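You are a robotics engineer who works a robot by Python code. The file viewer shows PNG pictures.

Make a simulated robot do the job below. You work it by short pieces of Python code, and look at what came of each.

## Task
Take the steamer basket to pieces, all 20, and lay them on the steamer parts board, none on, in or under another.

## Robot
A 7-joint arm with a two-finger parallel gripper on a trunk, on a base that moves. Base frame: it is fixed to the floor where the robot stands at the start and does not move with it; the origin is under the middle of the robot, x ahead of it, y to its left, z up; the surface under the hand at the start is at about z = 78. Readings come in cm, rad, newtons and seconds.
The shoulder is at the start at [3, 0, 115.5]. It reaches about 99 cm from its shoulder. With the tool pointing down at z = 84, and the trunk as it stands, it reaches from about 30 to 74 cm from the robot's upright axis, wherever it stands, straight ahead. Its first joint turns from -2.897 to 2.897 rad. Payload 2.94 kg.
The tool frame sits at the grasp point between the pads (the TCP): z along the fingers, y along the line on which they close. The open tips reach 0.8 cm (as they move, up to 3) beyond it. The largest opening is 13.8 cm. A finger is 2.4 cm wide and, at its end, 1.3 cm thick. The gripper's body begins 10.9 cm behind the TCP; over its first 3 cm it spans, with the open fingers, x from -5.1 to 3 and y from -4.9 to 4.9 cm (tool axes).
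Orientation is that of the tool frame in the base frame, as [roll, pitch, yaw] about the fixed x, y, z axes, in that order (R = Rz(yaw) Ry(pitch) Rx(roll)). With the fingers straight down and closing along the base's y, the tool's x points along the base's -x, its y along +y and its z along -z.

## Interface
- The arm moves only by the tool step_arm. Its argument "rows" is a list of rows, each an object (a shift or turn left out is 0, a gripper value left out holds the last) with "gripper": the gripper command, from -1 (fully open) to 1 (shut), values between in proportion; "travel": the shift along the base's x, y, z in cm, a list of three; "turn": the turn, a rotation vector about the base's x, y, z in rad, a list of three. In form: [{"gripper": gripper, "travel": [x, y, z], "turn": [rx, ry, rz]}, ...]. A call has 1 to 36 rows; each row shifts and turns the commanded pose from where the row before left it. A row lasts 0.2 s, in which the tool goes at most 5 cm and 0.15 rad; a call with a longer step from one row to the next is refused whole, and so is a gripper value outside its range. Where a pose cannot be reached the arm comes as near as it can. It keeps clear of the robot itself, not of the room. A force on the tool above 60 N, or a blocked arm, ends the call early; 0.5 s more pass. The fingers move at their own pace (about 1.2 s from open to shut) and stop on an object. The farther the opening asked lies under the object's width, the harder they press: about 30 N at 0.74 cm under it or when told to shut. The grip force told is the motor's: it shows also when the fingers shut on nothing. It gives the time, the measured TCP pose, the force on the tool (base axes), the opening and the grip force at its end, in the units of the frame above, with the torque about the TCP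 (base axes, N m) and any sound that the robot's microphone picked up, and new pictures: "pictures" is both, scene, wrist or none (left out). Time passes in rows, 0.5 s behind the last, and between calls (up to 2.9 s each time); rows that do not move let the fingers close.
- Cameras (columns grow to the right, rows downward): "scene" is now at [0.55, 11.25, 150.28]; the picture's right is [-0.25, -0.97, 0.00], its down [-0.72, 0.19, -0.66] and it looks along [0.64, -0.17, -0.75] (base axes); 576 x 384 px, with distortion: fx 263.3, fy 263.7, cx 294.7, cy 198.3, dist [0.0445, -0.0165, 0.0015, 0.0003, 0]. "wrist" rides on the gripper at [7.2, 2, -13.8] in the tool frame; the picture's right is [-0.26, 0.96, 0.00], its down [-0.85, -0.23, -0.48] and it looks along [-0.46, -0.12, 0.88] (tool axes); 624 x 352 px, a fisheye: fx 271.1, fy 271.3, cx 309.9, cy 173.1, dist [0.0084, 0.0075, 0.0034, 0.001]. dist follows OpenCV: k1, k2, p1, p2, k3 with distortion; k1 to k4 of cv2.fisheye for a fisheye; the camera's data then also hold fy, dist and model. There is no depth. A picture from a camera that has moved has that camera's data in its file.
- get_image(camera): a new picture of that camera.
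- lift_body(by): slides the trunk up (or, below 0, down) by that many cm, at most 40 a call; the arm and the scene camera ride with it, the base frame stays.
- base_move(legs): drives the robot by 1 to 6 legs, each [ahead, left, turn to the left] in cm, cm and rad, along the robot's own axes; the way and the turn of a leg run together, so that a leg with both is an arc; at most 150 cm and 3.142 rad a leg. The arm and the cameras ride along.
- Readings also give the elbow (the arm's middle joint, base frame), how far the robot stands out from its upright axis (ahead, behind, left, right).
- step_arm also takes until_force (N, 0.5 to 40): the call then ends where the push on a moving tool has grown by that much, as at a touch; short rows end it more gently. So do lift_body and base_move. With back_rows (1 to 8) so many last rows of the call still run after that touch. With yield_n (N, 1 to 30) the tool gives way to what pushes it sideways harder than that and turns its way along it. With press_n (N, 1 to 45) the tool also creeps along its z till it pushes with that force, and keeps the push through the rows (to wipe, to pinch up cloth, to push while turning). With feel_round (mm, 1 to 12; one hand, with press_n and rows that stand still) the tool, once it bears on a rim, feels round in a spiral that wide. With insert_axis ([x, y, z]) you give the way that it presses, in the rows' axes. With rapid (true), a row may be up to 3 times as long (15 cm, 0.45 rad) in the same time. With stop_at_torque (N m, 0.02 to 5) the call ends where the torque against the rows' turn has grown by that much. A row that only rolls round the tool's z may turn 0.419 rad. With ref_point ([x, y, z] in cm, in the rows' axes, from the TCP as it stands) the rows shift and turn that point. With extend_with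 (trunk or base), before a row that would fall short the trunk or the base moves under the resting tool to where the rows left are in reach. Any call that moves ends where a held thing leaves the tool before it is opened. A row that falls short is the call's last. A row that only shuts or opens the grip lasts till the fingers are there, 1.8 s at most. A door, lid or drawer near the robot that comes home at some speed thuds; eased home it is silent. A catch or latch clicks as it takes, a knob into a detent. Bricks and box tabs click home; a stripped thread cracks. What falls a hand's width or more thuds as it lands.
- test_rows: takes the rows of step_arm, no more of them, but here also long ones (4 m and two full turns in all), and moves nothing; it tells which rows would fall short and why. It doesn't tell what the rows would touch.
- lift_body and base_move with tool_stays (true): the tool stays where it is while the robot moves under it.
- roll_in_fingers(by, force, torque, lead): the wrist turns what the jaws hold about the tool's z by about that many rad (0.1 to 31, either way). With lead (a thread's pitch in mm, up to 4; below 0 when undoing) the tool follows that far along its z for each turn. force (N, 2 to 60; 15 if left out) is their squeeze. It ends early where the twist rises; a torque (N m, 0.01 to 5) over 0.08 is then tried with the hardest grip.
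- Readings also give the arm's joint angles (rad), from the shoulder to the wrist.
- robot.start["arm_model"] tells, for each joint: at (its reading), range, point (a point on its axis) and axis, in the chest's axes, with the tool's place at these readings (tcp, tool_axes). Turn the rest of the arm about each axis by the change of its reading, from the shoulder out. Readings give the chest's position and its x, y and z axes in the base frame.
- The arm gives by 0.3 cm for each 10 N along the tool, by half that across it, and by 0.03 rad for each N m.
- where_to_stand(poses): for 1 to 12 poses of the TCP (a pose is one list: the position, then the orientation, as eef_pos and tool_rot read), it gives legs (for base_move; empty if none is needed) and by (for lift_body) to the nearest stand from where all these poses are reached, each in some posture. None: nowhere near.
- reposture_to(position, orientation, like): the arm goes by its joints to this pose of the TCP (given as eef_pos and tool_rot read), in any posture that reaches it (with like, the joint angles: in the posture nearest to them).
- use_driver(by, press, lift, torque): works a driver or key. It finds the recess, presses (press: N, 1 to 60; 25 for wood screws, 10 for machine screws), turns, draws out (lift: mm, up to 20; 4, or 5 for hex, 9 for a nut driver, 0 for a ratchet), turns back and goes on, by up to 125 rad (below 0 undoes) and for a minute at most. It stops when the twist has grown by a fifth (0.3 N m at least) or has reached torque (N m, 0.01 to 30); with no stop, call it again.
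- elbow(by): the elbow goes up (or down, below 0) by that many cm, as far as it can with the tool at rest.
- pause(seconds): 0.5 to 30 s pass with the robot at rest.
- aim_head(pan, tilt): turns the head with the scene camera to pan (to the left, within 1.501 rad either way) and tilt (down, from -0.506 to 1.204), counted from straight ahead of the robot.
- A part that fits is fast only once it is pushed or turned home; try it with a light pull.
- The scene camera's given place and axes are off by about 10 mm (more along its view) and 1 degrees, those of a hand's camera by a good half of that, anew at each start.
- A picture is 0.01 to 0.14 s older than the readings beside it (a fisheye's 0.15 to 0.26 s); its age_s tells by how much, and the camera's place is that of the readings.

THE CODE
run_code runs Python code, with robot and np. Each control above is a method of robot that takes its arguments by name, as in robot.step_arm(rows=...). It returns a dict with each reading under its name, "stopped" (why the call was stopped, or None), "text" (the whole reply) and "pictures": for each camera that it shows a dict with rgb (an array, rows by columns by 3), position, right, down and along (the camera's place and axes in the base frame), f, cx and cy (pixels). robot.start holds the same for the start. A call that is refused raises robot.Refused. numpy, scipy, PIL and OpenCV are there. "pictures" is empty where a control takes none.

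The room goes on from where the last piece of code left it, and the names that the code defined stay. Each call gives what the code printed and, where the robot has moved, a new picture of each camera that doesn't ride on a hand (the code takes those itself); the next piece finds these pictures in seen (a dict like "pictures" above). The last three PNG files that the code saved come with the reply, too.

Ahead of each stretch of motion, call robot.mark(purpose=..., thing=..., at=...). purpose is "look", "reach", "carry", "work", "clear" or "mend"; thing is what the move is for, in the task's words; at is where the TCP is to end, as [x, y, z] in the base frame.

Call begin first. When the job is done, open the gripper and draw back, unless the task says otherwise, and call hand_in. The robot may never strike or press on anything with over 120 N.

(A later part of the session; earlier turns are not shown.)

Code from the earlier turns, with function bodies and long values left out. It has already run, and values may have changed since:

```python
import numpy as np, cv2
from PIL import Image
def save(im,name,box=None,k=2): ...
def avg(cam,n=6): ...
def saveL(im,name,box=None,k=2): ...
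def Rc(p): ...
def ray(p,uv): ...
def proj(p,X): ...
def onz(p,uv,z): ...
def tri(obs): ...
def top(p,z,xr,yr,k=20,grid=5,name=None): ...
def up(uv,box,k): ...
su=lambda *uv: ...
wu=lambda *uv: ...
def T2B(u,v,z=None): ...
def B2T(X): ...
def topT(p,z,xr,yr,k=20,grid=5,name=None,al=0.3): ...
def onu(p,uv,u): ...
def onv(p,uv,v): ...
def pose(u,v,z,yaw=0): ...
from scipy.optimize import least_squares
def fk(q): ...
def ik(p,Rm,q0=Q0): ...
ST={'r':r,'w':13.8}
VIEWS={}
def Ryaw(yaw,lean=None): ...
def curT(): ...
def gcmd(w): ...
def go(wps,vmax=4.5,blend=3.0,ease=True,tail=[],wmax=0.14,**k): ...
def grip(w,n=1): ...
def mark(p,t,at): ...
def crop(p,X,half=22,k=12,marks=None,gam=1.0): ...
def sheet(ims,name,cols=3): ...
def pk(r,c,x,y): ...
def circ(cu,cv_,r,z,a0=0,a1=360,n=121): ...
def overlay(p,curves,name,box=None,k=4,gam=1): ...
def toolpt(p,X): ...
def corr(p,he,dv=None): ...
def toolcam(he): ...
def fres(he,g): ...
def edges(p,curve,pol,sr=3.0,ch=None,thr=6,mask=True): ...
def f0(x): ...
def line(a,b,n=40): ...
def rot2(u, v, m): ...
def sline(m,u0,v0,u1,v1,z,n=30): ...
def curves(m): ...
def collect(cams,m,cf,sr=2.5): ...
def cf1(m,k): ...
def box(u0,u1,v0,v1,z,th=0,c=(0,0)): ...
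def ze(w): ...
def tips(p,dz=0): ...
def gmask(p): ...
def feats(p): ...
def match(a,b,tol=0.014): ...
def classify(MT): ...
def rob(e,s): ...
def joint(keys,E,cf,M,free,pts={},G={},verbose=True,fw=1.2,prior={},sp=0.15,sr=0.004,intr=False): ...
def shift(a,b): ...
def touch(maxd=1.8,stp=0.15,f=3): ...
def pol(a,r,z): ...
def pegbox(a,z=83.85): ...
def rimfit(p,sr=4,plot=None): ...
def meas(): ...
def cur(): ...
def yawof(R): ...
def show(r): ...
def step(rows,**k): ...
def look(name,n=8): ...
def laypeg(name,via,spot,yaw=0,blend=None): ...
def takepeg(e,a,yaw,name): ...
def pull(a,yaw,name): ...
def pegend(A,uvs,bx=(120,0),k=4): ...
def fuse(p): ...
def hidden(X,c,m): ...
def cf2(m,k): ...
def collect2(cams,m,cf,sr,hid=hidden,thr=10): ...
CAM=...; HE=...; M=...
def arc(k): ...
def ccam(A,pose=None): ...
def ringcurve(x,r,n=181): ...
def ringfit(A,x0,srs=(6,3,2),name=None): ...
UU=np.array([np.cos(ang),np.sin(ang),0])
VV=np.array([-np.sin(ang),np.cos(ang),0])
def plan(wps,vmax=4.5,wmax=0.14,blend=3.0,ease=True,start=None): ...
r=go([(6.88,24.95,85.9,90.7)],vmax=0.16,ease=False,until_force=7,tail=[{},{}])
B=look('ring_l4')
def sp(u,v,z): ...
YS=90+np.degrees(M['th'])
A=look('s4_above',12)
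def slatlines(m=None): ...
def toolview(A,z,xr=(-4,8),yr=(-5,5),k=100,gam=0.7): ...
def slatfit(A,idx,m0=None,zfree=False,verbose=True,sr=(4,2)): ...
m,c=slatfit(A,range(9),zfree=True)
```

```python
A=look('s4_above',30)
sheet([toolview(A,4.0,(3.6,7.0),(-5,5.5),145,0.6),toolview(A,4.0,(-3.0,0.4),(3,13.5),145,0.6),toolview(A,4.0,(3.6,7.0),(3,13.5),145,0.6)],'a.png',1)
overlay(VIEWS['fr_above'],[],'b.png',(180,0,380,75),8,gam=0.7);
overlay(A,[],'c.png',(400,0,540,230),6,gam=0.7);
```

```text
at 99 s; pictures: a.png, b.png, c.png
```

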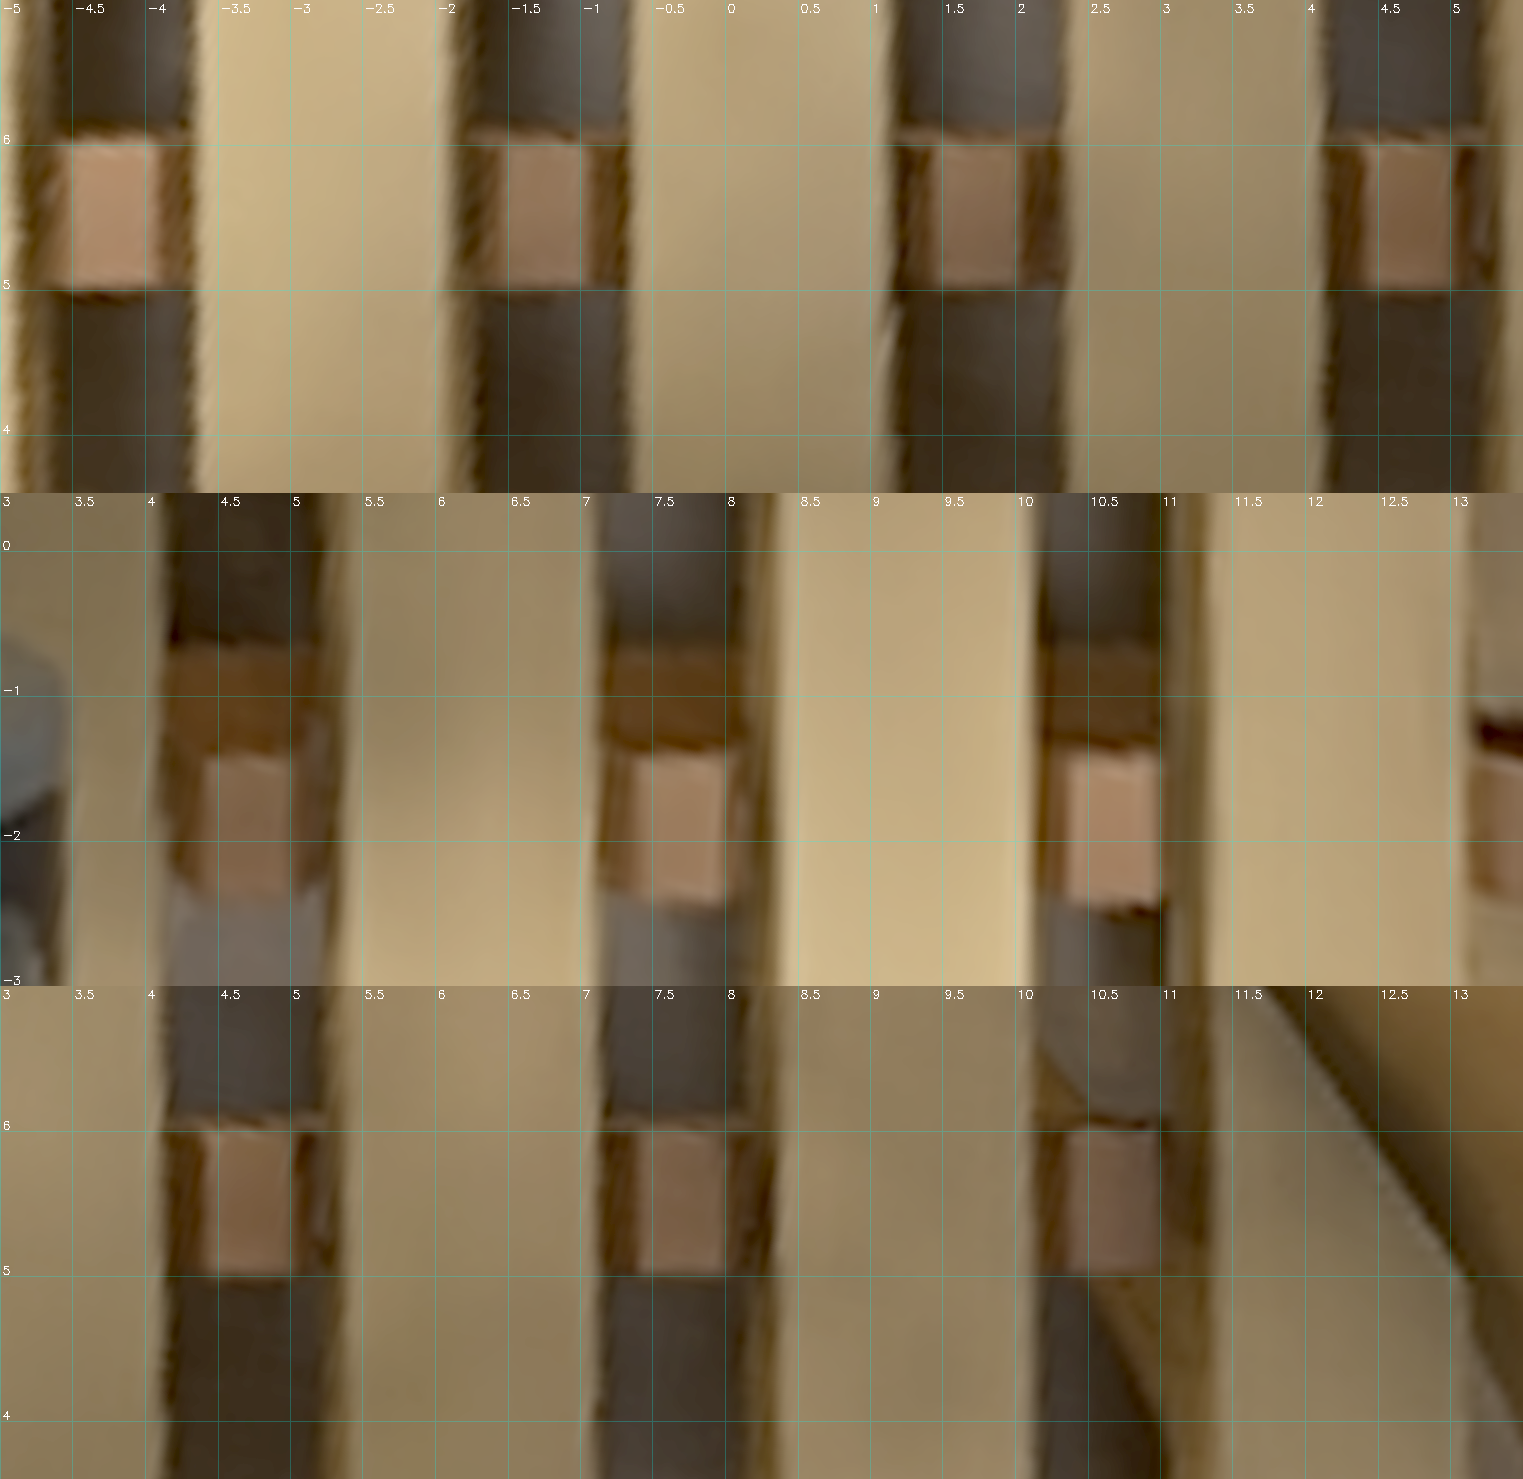

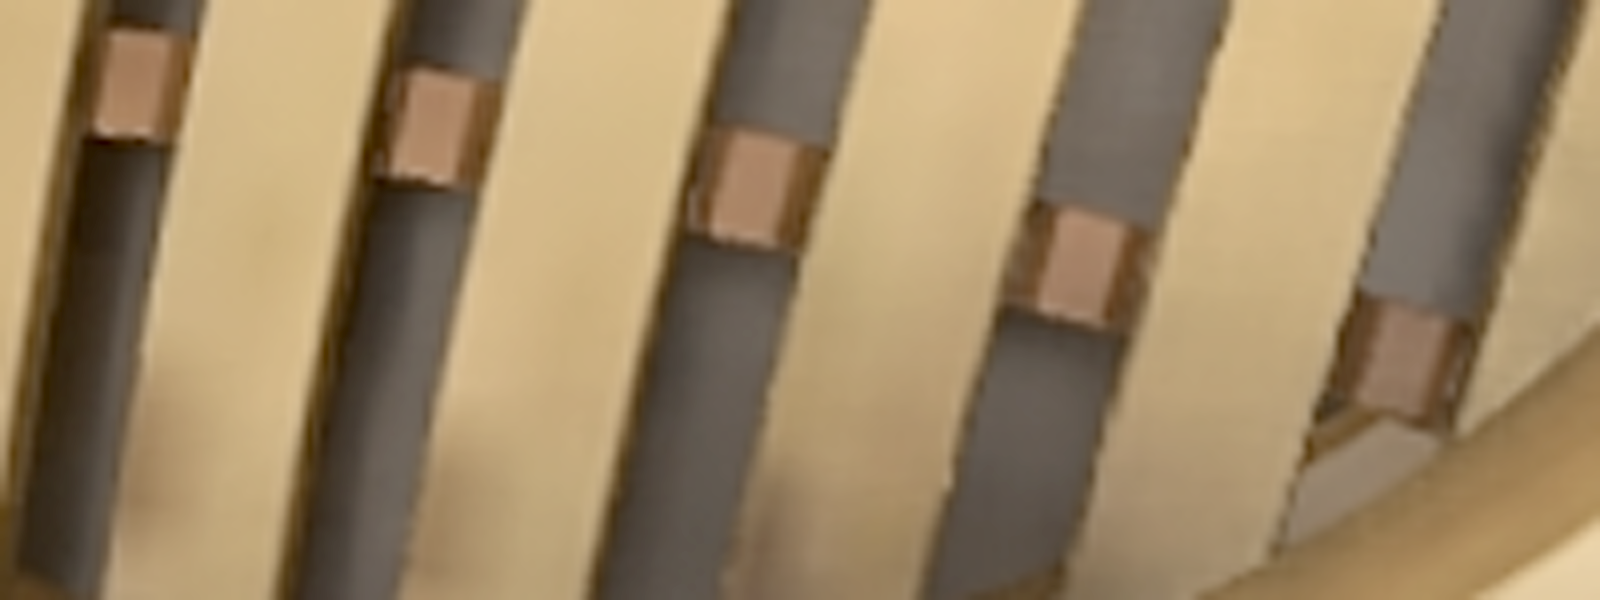

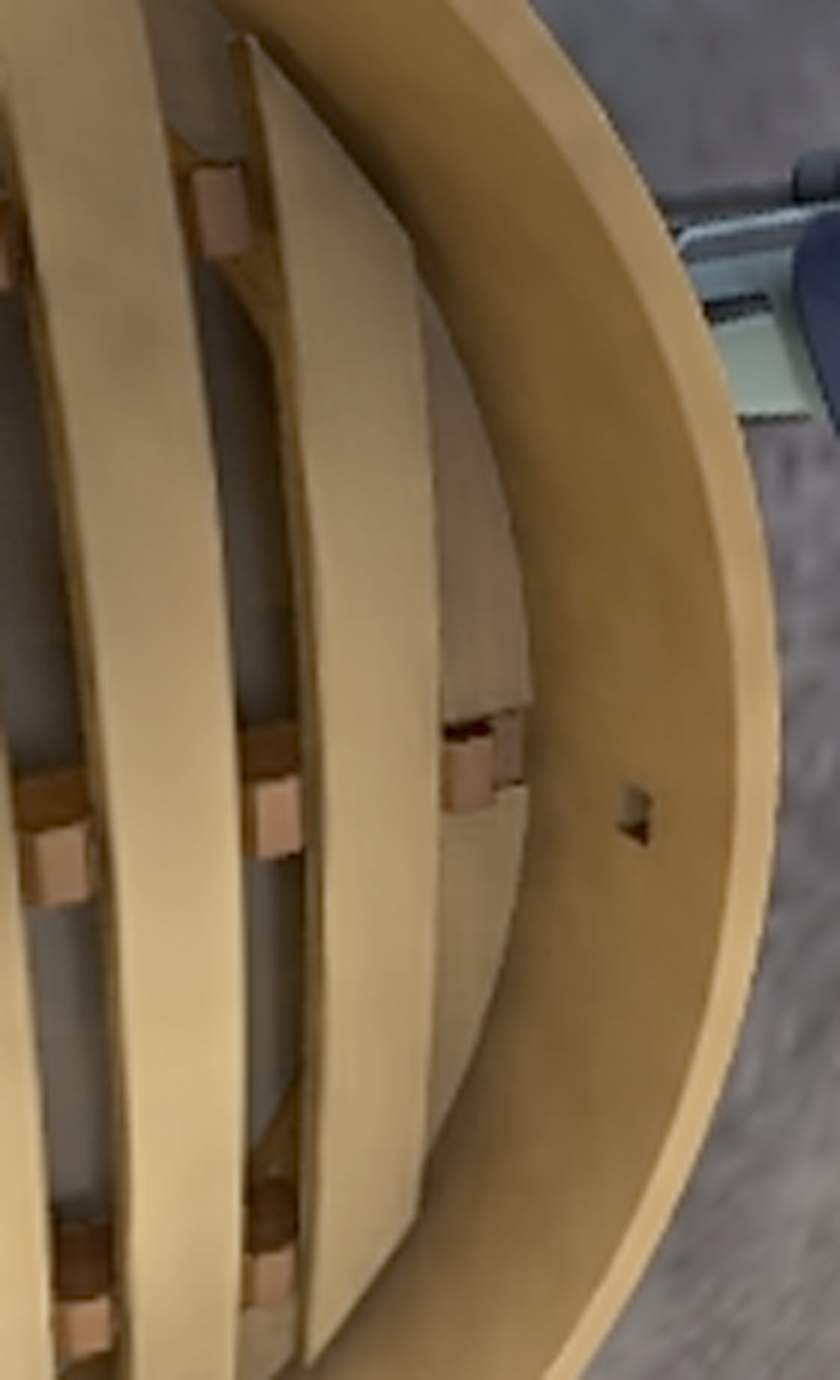

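```python
def relslat(A,i,idx=None,verbose=True):
    """slat i in the tool frame: returns centre y, top z, model"""
    m,c=slatfit(A,idx if idx is not None else range(9),zfree=True,verbose=verbose); t,R=c['tcp']
    X=sline(m,(i-4)*m['pitch'],-5,(i-4)*m['pitch'],5,m['zs'],2); Y=(X-t)@R; f=(0-Y[0,0])/(Y[1,0]-Y[0,0]); q=Y[0]+f*(Y[1]-Y[0])
    print('slat in tool: y %.2f z %.2f skew %.1f'%(q[1],q[2],np.degrees(np.arctan((Y[1,1]-Y[0,1])/(Y[1,0]-Y[0,0]))))); return q,m
q,m=relslat(A,4); M['cu']=0.55
p,y=curT()
r=go([(p[0]-q[1],p[1],85.15,90.65,1.82)],vmax=0.3,ease=False,tail=[{},{},{}])
B=look('s4_b',12); q,m=relslat(B,4)
Image.fromarray(toolview(B,q[2],(-2.5,3),(-4.5,4.5),150)).save('a.png')
```

```text
{'cu': 0.479, 'th': 0.011, 'zs': 81.689, 'sw': 1.745} 110 0.11 {'s0-1': -12.89, 's0+1': -11.13, 's1-1': -9.88, 's1+1': -8.14, 's2-1': -6.87, 's2+1': -5.14, 's3-1': -3.87, 's3+1': -2.13, 's4-1': -0.87, 's4+1': 0.89, 's5-1': 2.15, 's5+1': 3.89, 's6-1': 5.15, 's6+1': 6.9, 's7-1': 8.16, 's7+1': 9.91, 's8-1': 11.17, 's8+1': 12.91}
slat in tool: y 0.24 z 4.01 skew 0.1
T [ 0.53 -0.29 85.22] yaw 90.7 err [ 0.1  -0.11  0.07] [ 1. -1.  1.] F [0.02, -0.02, -0.12] tq [-0.01, -0.03, 0.02] w 1.83 gf 0.0 t 99.6 
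{'cu': 0.51, 'th': 0.011, 'zs': 81.862, 'sw': 1.746} 109 0.12 {'s0-1': -12.89, 's0+1': -11.14, 's1-1': -9.89, 's1+1': -8.14, 's2-1': -6.86, 's2+1': -5.12, 's3-1': -3.88, 's3+1': -2.13, 's4-1': -0.88, 's4+1': 0.88, 's5-1': 2.15, 's5+1': 3.89, 's6-1': 5.16, 's6+1': 6.9, 's7-1': 8.16, 's7+1': 9.91, 's8-1': 11.17, 's8+1': 12.92}
slat in tool: y -0.05 z 3.34 skew 0.1
at 100 s; pictures: scene, a.png
```

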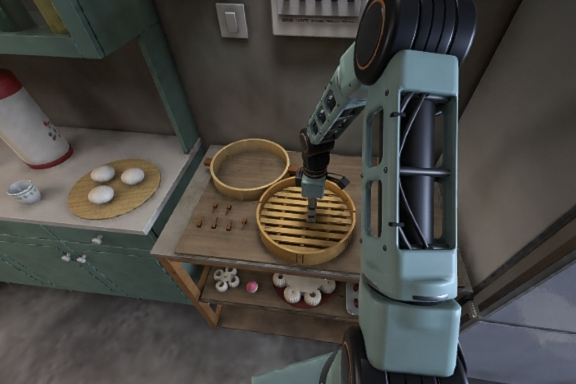

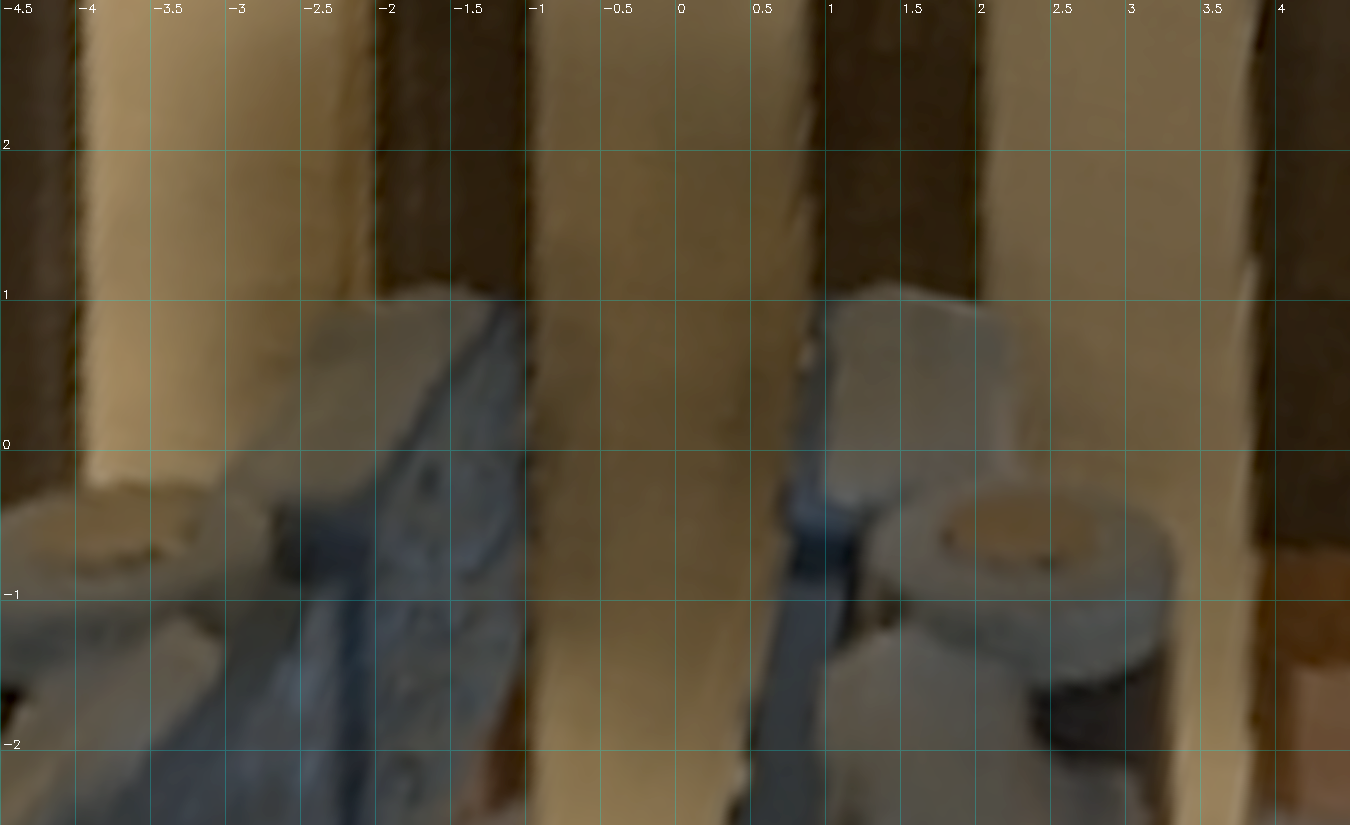

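```python
def tv(du=0,dv=0,dz=0): return [float(x) for x in du*UU+dv*VV+[0,0,dz]]
r=step([{'travel':tv(0.04,0,-0.1)}]+[{'travel':tv(0,0,-0.1)}]*9+[{},{}],until_force=8)
B=look('s4_c',12); q,m=relslat(B,4)
Image.fromarray(toolview(B,q[2],(-2.5,7),(-4.5,4.5),120)).save('a.png')
```

```text
T [ 0.67 -0.18 84.2 ] yaw 90.7 err [0.18 0.01 0.04] [ 1. -1.  1.] F [0.28, -0.28, 0.16] tq [0.02, 0.01, -0.03] w 1.83 gf 0.1 t 102.2 
{'cu': 0.556, 'th': 0.011, 'zs': 81.861, 'sw': 1.747} 104 0.13 {'s0-1': -12.9, 's0+1': -11.12, 's1-1': -9.88, 's1+1': -8.13, 's2-1': -6.87, 's2+1': -5.12, 's3-1': -3.94, 's3+1': -2.19, 's4-1': -0.88, 's4+1': 0.88, 's5-1': 2.24, 's5+1': 3.97, 's6-1': 5.16, 's6+1': 6.89, 's7-1': 8.16, 's7+1': 9.9, 's8-1': 11.17, 's8+1': 12.92}
slat in tool: y 0.01 z 2.35 skew 0.1
at 102 s; pictures: scene, a.png
```

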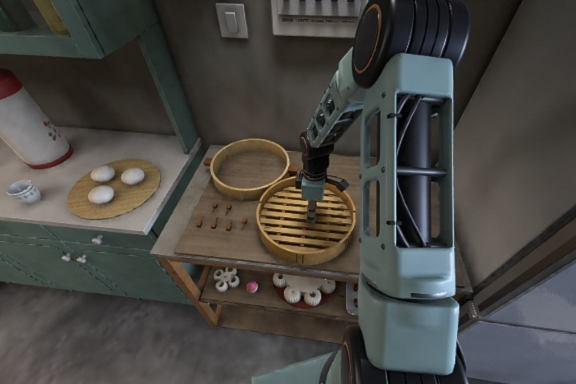

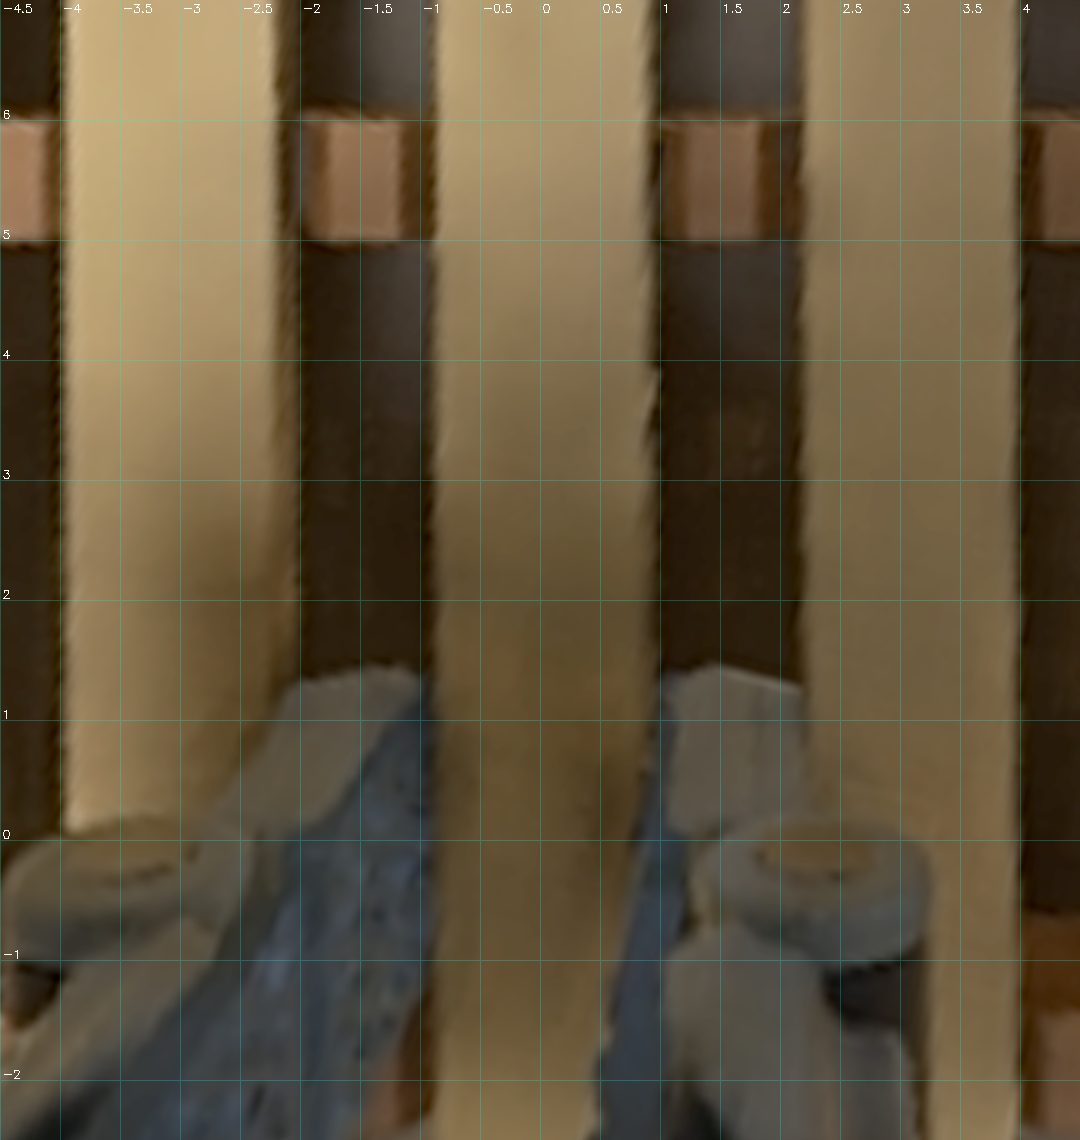

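```python
r=grip(1.1)
mark('carry','middle slat',(-12.7,-30.5,83))
p,y=curT()
r=go([(p[0],p[1],86.0,y)],vmax=0.6,ease=False,until_force=6)
assert not r['stopped']
B=look('s4_up'); overlay(B,[],'a.png',None,2.4,gam=0.8)
cs=[CAM['w1'],CAM['w3'],CAM['fr_above'],CAM['nr_above'],CAM['f_above']]
al=[]
for z in (79.8,): al+=[topT(c,z,(-17,27),(-46,-19),15,grid=2,al=0.2) for c in cs[:4]]
sheet(al,'b.png',4)
```

```text
T [ 0.67 -0.18 84.19] yaw 90.7 err [0.15 0.01 0.02] [ 1. -1.  1.] F [0.07, -0.05, 0.11] tq [-0.03, -0.02, 0.01] w 1.77 gf 29.2 t 103.0 
T [ 0.56 -0.26 85.89] yaw 90.7 err [ 0.02 -0.07 -0.11] [ 1. -1.  1.] F [-0.4, 0.3, -0.2] tq [-0.02, 0.01, 0.0] w 1.77 gf 30.0 t 104.2
at 104 s; pictures: scene, a.png, b.png
```

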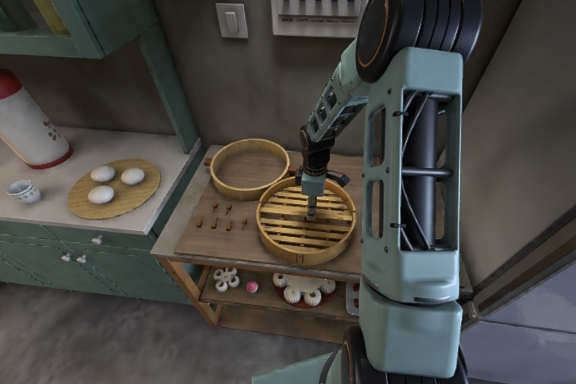

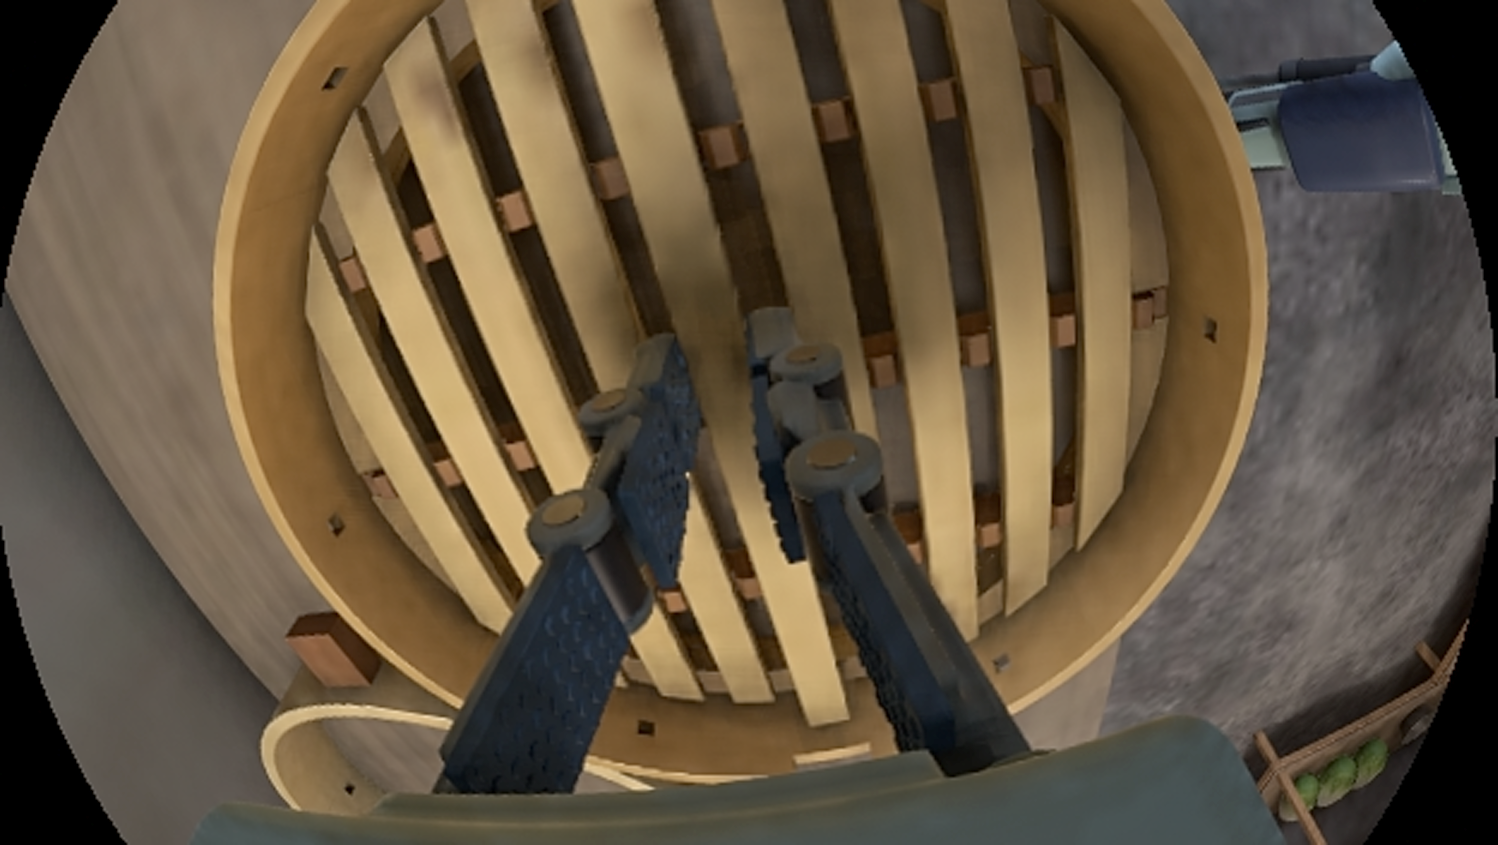

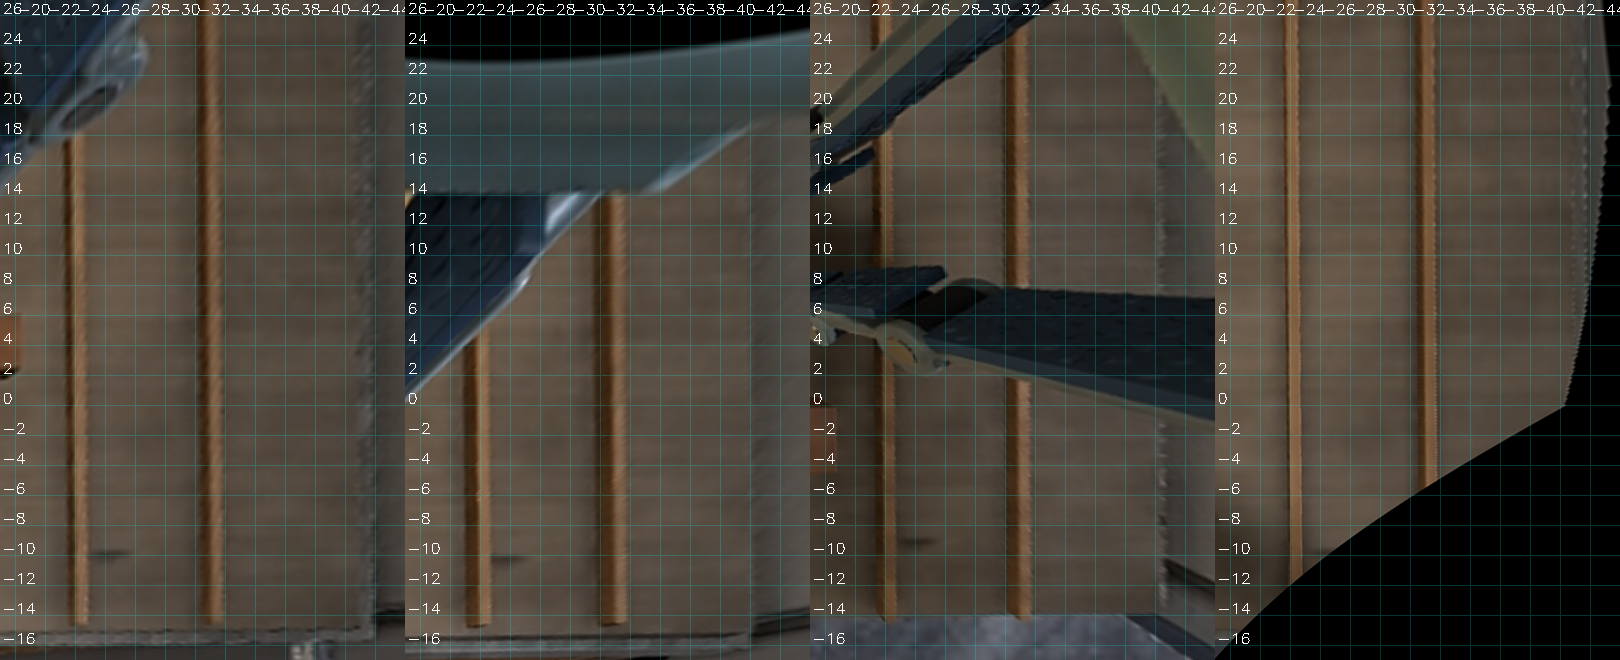

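```python
def railspot(u,vc=-28.75,off=1.95): return (u,vc+0.013*u-off)
sp4=railspot(-12.9,-28.3)
mark('carry','middle slat',sp4+(82.8,))
p,y=curT()
r=go([(p[0],p[1],91.5,y),sp4+(91.0,y),sp4+(83.4,y)],blend=[2.5,2.5],vmax=4)
touch(1.3,0.15,3)
B=look('s4_down'); overlay(B,[],'a.png',None,2.4,gam=0.8); print(ST['r']['elbow'])
```

```text
T [-12.97 -30.31  83.27] yaw 90.7 err [-0.07  0.11 -0.13] [2. 3. 1.] F [-0.4, 1.0, -0.4] tq [-0.03, 0.03, 0.0] w 1.77 gf 30.2 t 107.2 
T [-12.88 -30.34  82.8 ] yaw 90.7 err [0.03 0.06 0.  ] [1. 1. 1.] F [0.4, -0.4, 0.2] tq [0.04, -0.02, 0.0] w 1.77 gf 29.8 t 108.9 STOP:stopped in row 6: the force on the tool changed by as much as was asked; the commanded pos
[26.21, -13.86, 142.35]
at 109 s; pictures: scene, a.png
```

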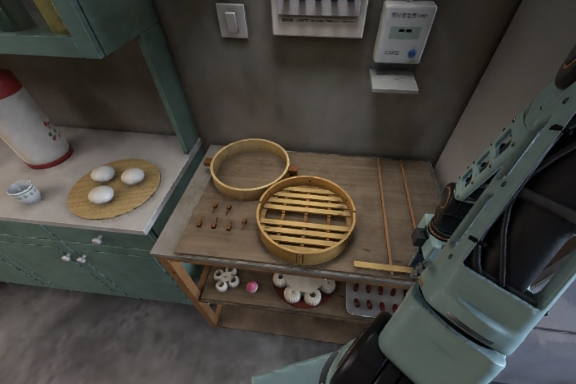

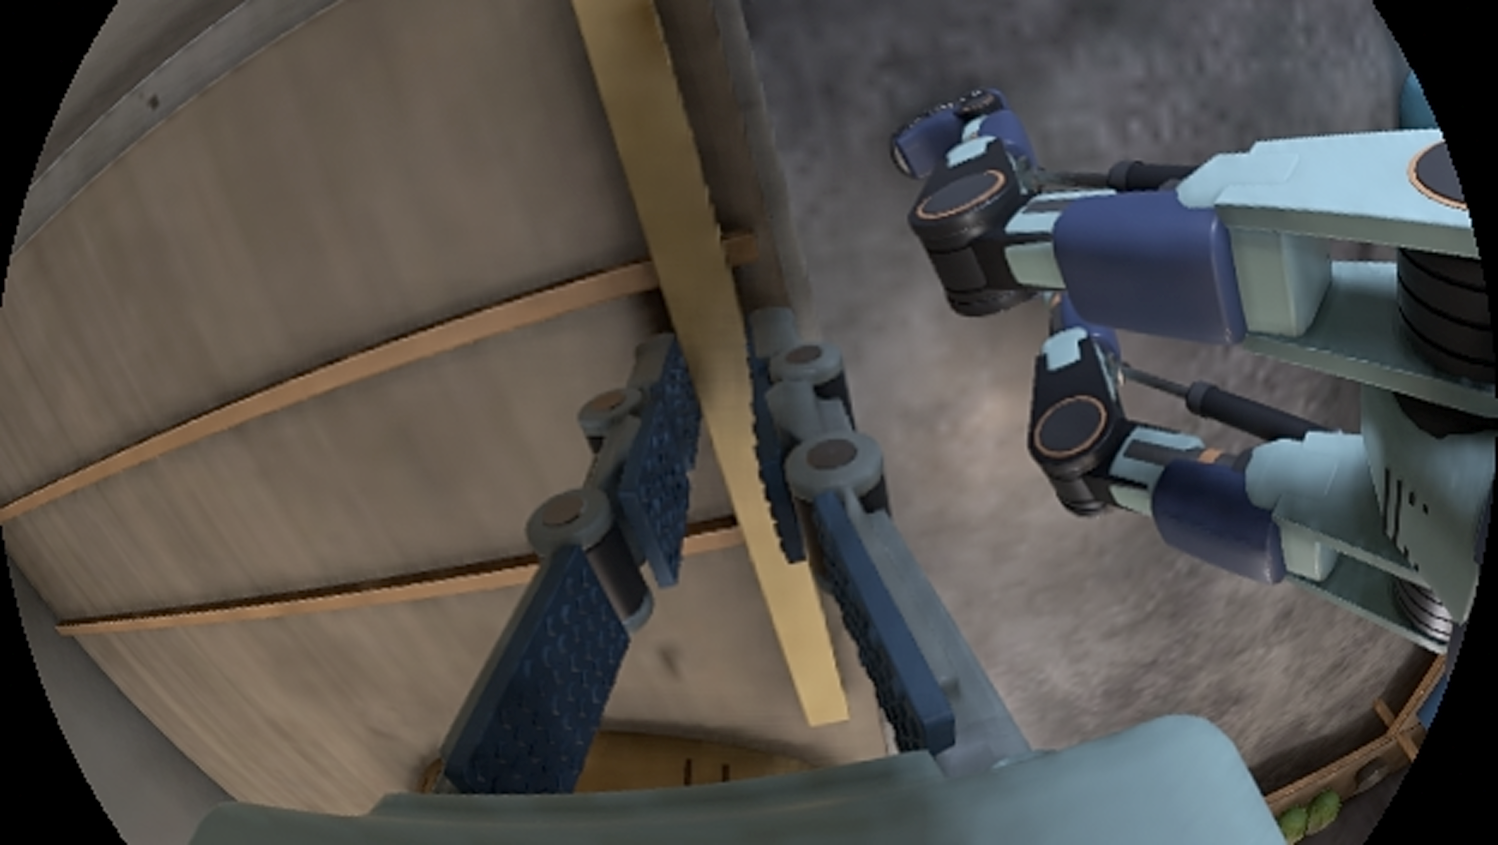

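```python
LEFT=[0,1,2,3,5,6,7,8]; PHI=np.radians(15); M['zs']=81.85
def grasp_tcp(m,i,pcz,phi=None,voff=-1.95,ds=-0.04):
    phi=PHI if phi is None else phi; sg=1 if i<4 else -1
    a,b=rot2((i-4)*m['pitch']+sg*(ds+2.97*np.sin(phi)),voff,m); return (float(a),float(b),m['zs']+pcz+2.97*np.cos(phi))
def to_slat(i,w=2.35,phi=None,voff=-1.95,pcz=1.2):
    phi=PHI if phi is None else phi; sg=1 if i<4 else -1; p,y=curT(); g=grasp_tcp(M,i,pcz,phi,voff)
    mark('reach','slat %d'%(i+1),grasp_tcp(M,i,-0.56,phi,voff))
    ST['lean']=sg*phi*VV; lean=ST['lean']
    wps=[(p[0],p[1],90.5,y,w),(g[0],g[1],91.5,YS,w),g+(YS,w)]
    return go(wps,blend=[2.5,2.5],vmax=4.2)
mark('clear','middle slat',sp4+(90,)); grip(2.35)
to_slat(3)
A=look('s3_a',10); m,c=slatfit(A,LEFT,zfree=True)
print('tcp',B2T(c['tcp'][0]).round(2),'goal',np.round(grasp_tcp(m,3,-0.56),2))
overlay(c,[v[0] for k,v in cf2(m,0).items() if k[0]=='s' and int(k[1]) in LEFT]+tips(c),'a.png',None,2.4,gam=0.8);
```

```text
T [-12.88 -30.34  82.8 ] yaw 90.7 err [0.03 0.06 0.  ] [1. 1. 1.] F [-0.12, -0.23, -0.29] tq [0.0, 0.0, 0.02] w 2.29 gf 0.1 t 109.4 
T [-1.73 -0.38 85.88] yaw 90.8 err [-0.03 -0.16 -0.04] [-3.  1.  2.] F [0.9, -0.3, 1.1] tq [-0.04, -0.03, -0.01] w 2.32 gf 0.0 t 112.3 
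{'cu': 0.476, 'th': 0.008, 'zs': 81.84, 'sw': 1.744} 95 0.14 {'s0-1': -12.89, 's0+1': -11.11, 's1-1': -9.88, 's1+1': -8.14, 's2-1': -6.87, 's2+1': -5.13, 's3-1': -3.96, 's3+1': -2.17, 's5-1': 2.21, 's5+1': 3.95, 's6-1': 5.14, 's6+1': 6.88, 's7-1': 8.16, 's7+1': 9.91, 's8-1': 11.18, 's8+1': 12.93}
tcp [-1.73 -0.27 85.86] goal [-1.79 -0.21 84.15]
at 112 s; pictures: scene, a.png
```

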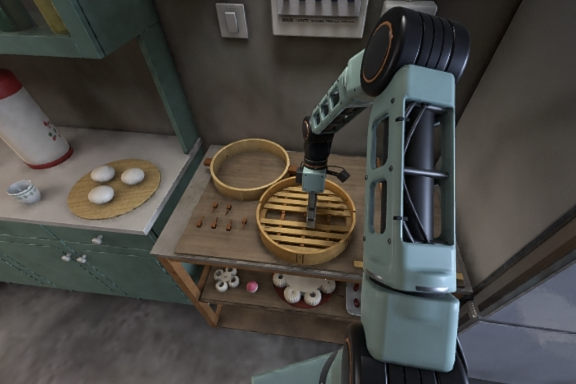

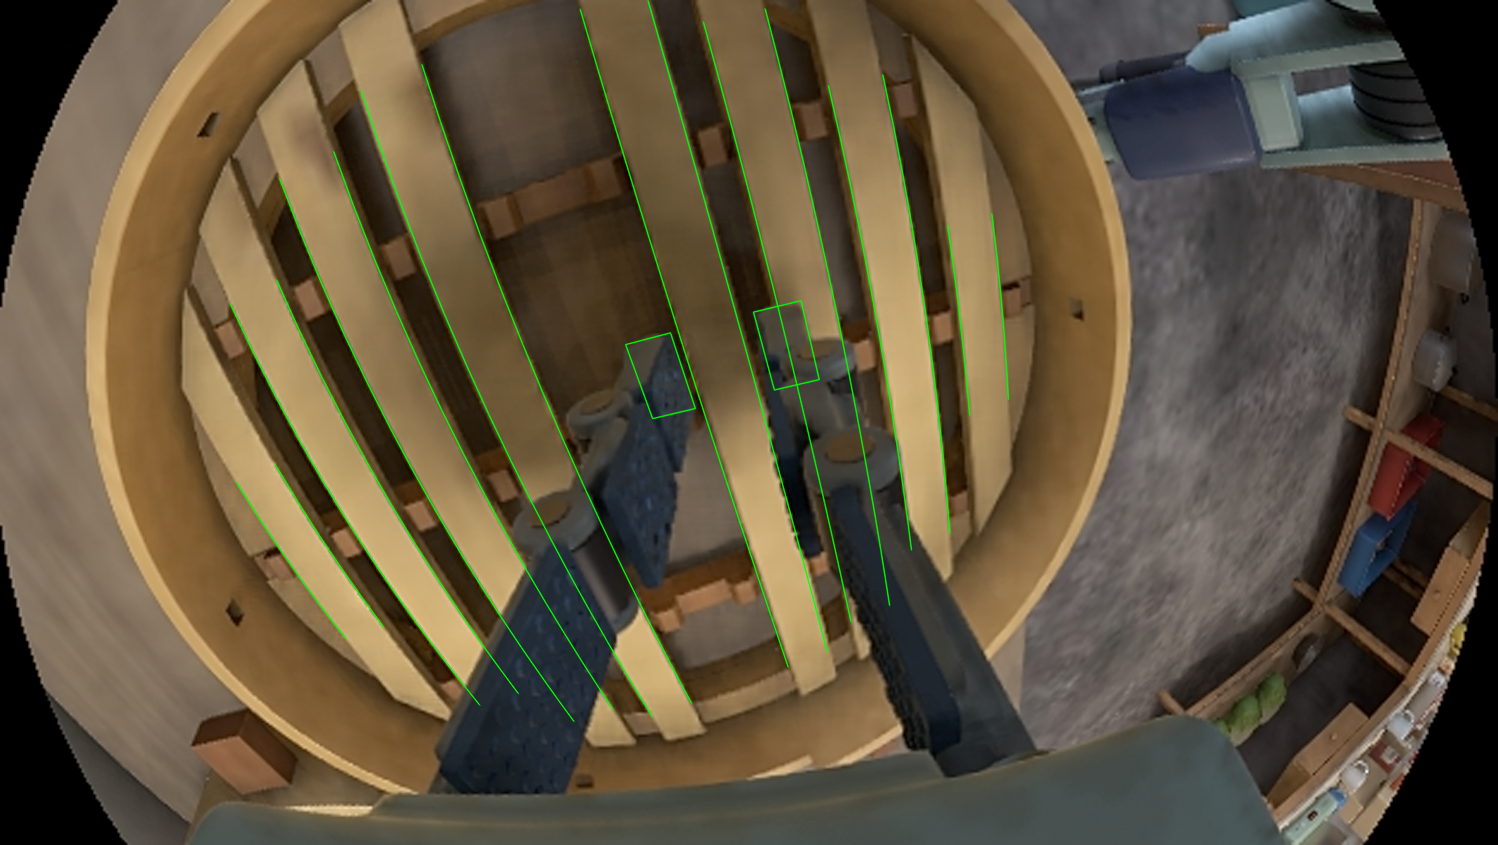

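```python
def descend(d,fast=0.6,slow=0.2,nslow=3,f=6):
    d=np.array(d,float); zf=d[2]+nslow*slow; n=max(1,int(np.ceil(-zf/fast)))
    rows=[{'travel':tv(d[0]/n,d[1]/n,zf/n)}]*n+[{'travel':tv(0,0,-slow)}]*nslow
    return step(rows,until_force=f)
d=np.array(grasp_tcp(m,3,-0.56))-B2T(c['tcp'][0]); r=descend(d)
B=look('s3_b',8); m2,c2=slatfit(B,LEFT,zfree=True); print('left',(np.array(grasp_tcp(m2,3,-0.56))-B2T(c2['tcp'][0])).round(2))
r=grip(1.1)
C=look('s3_c',8); slatfit(C,LEFT,zfree=True)
assert r['width']>1.6
mark('carry','slat 4',railspot(-9.3,-28.5)+(82.8,))
r=step([{'travel':tv(0,0,0.4)},{'travel':tv(0,0,0.6)},{'travel':tv(0,0,0.8)}],until_force=6)
D=look('s3_d',8)
sheet([overlay(X,[],None,(200,0,420,310),2.6,gam=0.7) for X in (B,C,D)],'a.png',3)
```

```text
T [-1.71 -0.09 84.23] yaw 90.9 err [0.06 0.1  0.03] [-3. -1.  2.] F [-0.1, -0.1, 0.8] tq [0.01, -0.01, 0.0] w 2.27 gf 0.1 t 113.6 
{'cu': 0.495, 'th': 0.011, 'zs': 81.671, 'sw': 1.745} 95 0.13 {'s0-1': -12.9, 's0+1': -11.13, 's1-1': -9.87, 's1+1': -8.14, 's2-1': -6.86, 's2+1': -5.13, 's3-1': -3.94, 's3+1': -2.14, 's5-1': 2.18, 's5+1': 3.95, 's6-1': 5.15, 's6+1': 6.89, 's7-1': 8.16, 's7+1': 9.9, 's8-1': 11.17, 's8+1': 12.92}
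left [-0.03 -0.08 -0.23]
T [-1.720e+00 -8.000e-02  8.422e+01] yaw 90.9 err [0.03 0.09 0.01] [-1.  1.  2.] F [0.06, 0.04, 0.22] tq [0.02, 0.01, -0.03] w 1.85 gf 24.6 t 114.3 
{'cu': 0.497, 'th': 0.011, 'zs': 81.862, 'sw': 1.748} 92 0.14 {'s0-1': -12.9, 's0+1': -11.13, 's1-1': -9.88, 's1+1': -8.13, 's2-1': -6.89, 's2+1': -5.15, 's3-1': -3.8, 's5-1': 2.2, 's5+1': 3.95, 's6-1': 5.14, 's6+1': 6.88, 's7-1': 8.16, 's7+1': 9.91, 's8-1': 11.17, 's8+1': 12.93}
T [-1.82 -0.17 85.95] yaw 90.9 err [-0.06 -0.02 -0.06] [-1.  1.  1.] F [-0.4, -0.5, -0.2] tq [-0.02, 0.02, 0.0] w 1.85 gf 24.6 t 115.6
at 116 s; pictures: scene, a.png
```

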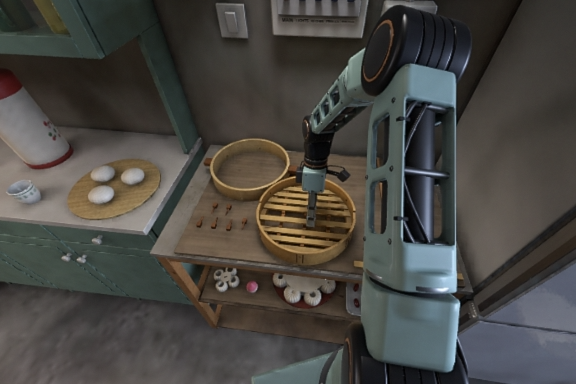

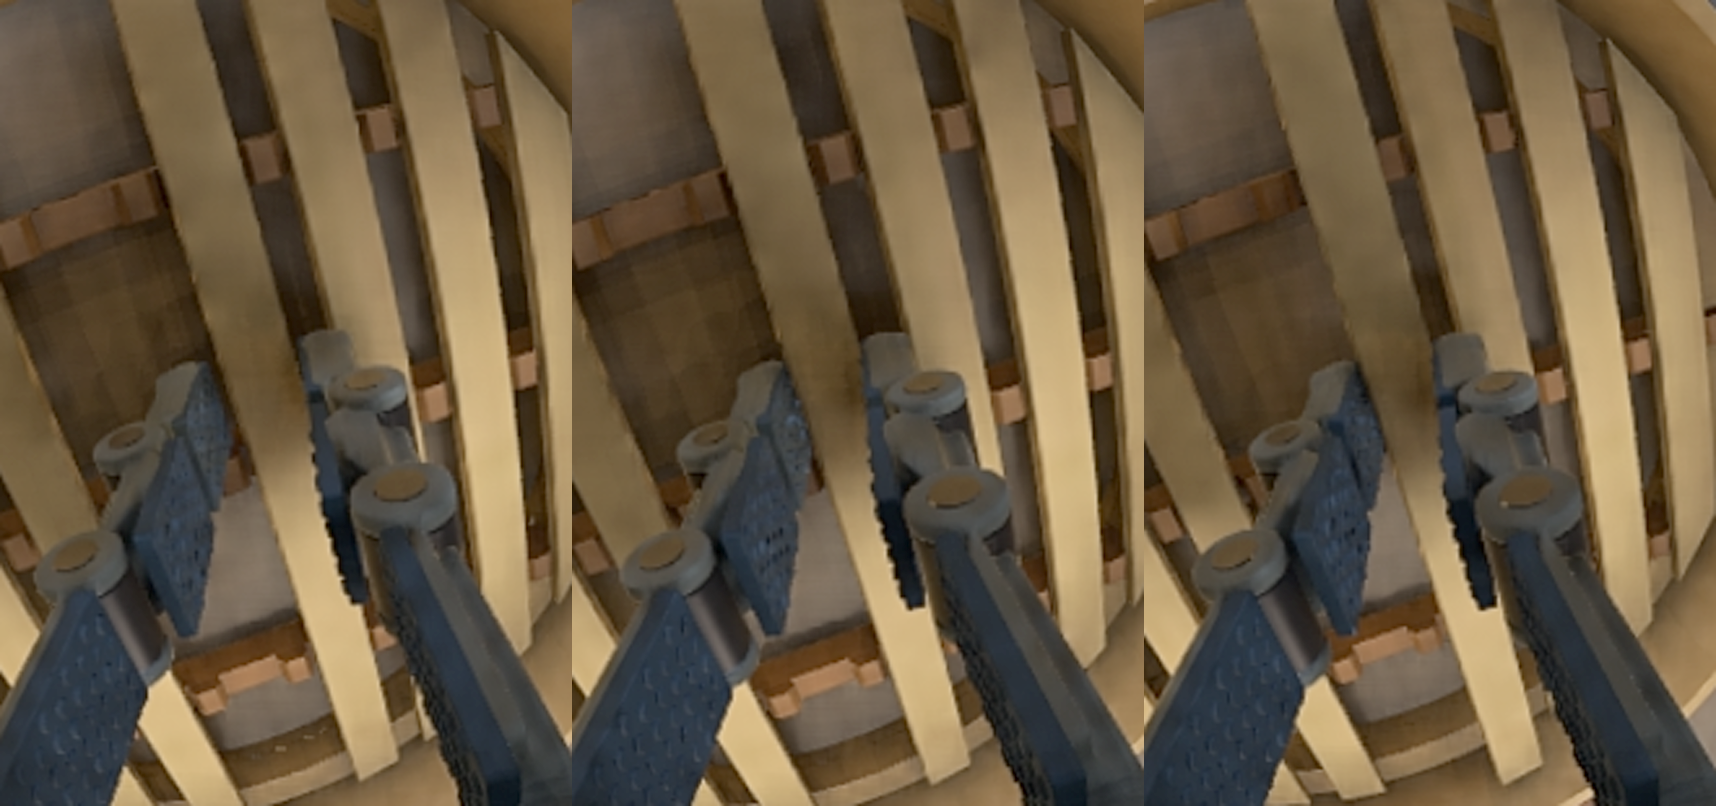

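```python
def carry_slat(i,u,vc=-28.75,lift=True,phi=None,off=1.95,extra=(0,0)):
    phi=PHI if phi is None else phi; sg=1 if i<4 else -1; s=railspot(u,vc,off); s=(s[0]+sg*(2.97*np.sin(phi)-0.04),s[1])
    mark('carry','slat %d'%(i+1),s+(82.8,)); p,y=curT(); pre=[]; p0,R0=cur()
    if lift: pre=[{'travel':tv(extra[0],extra[1],0.4)},{'travel':tv(0,0,1.0)}]; p0=p0+tv(extra[0],extra[1],1.4); p=B2T(p0)
    rows,e=plan([(p[0],p[1],91.8,y),s+(91.0,y),s+(83.4,y)],vmax=4,blend=[2.5,2.5],start=(p0,R0))
    r=step(pre+rows)
    if r['stopped'] or r['width']<1.6: raise RuntimeError('carry')
    A=look('s%d_place'%i,4)
    if r['width']<1.81 and phi>0.1: print('slat rolled into the pads')
    r=touch(1.3,0.15,3)
    mark('clear','slat %d'%(i+1),s+(90,)); grip(2.35); LEFT.remove(i)
    return A
P=carry_slat(3,-9.3,-28.5,lift=False)
Q=look('s3_rel',4)
to_slat(2)
A=look('s2_a',10); m,c=slatfit(A,LEFT,zfree=True)
print('tcp',B2T(c['tcp'][0]).round(2),'goal',np.round(grasp_tcp(m,2,-0.56),2))
sheet([overlay(Q,[],None,None,2.2,gam=0.8),overlay(c,[v[0] for k,v in cf2(m,0).items() if k[0]=='s' and int(k[1]) in LEFT]+tips(c),None,None,2.2,gam=0.8)],'a.png',1)
```

```text
T [ -8.56 -30.65  83.29] yaw 90.9 err [ 0.01 -0.08 -0.11] [-3.  1.  1.] F [-0.7, 0.1, 0.3] tq [-0.02, -0.01, 0.0] w 1.85 gf 24.6 t 118.6 
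T [ -8.62 -30.61  82.85] yaw 90.9 err [-0.05 -0.03  0.  ] [-2.  1.  1.] F [1.1, 0.5, 0.3] tq [-0.01, 0.0, 0.01] w 1.85 gf 24.5 t 120.3 STOP:stopped in row 6: the force on the tool changed by as much as was asked; the commanded pos
T [ -8.62 -30.61  82.85] yaw 90.9 err [-0.05 -0.03  0.  ] [-2.  1.  1.] F [0.18, 0.13, -0.1] tq [0.02, -0.01, 0.0] w 2.36 gf 0.3 t 121.0 
T [-4.87 -0.09 85.85] yaw 90.9 err [-0.16  0.17 -0.07] [-2.  3.  2.] F [-0.1, 1.0, -0.4] tq [0.03, -0.03, 0.0] w 2.36 gf 0.1 t 123.7 
{'cu': 0.579, 'th': 0.009, 'zs': 81.665, 'sw': 1.753} 85 0.23 {'s0-1': -12.89, 's1-1': -9.86, 's1+1': -8.15, 's2-1': -6.91, 's2+1': -5.12, 's5-1': 2.2, 's5+1': 3.93, 's6-1': 5.13, 's6+1': 6.88, 's7-1': 8.15, 's7+1': 9.91, 's8-1': 11.18, 's8+1': 12.94}
tcp [-4.78 -0.2  85.87] goal [-4.69 -0.24 83.97]
at 124 s; pictures: scene, a.png
```

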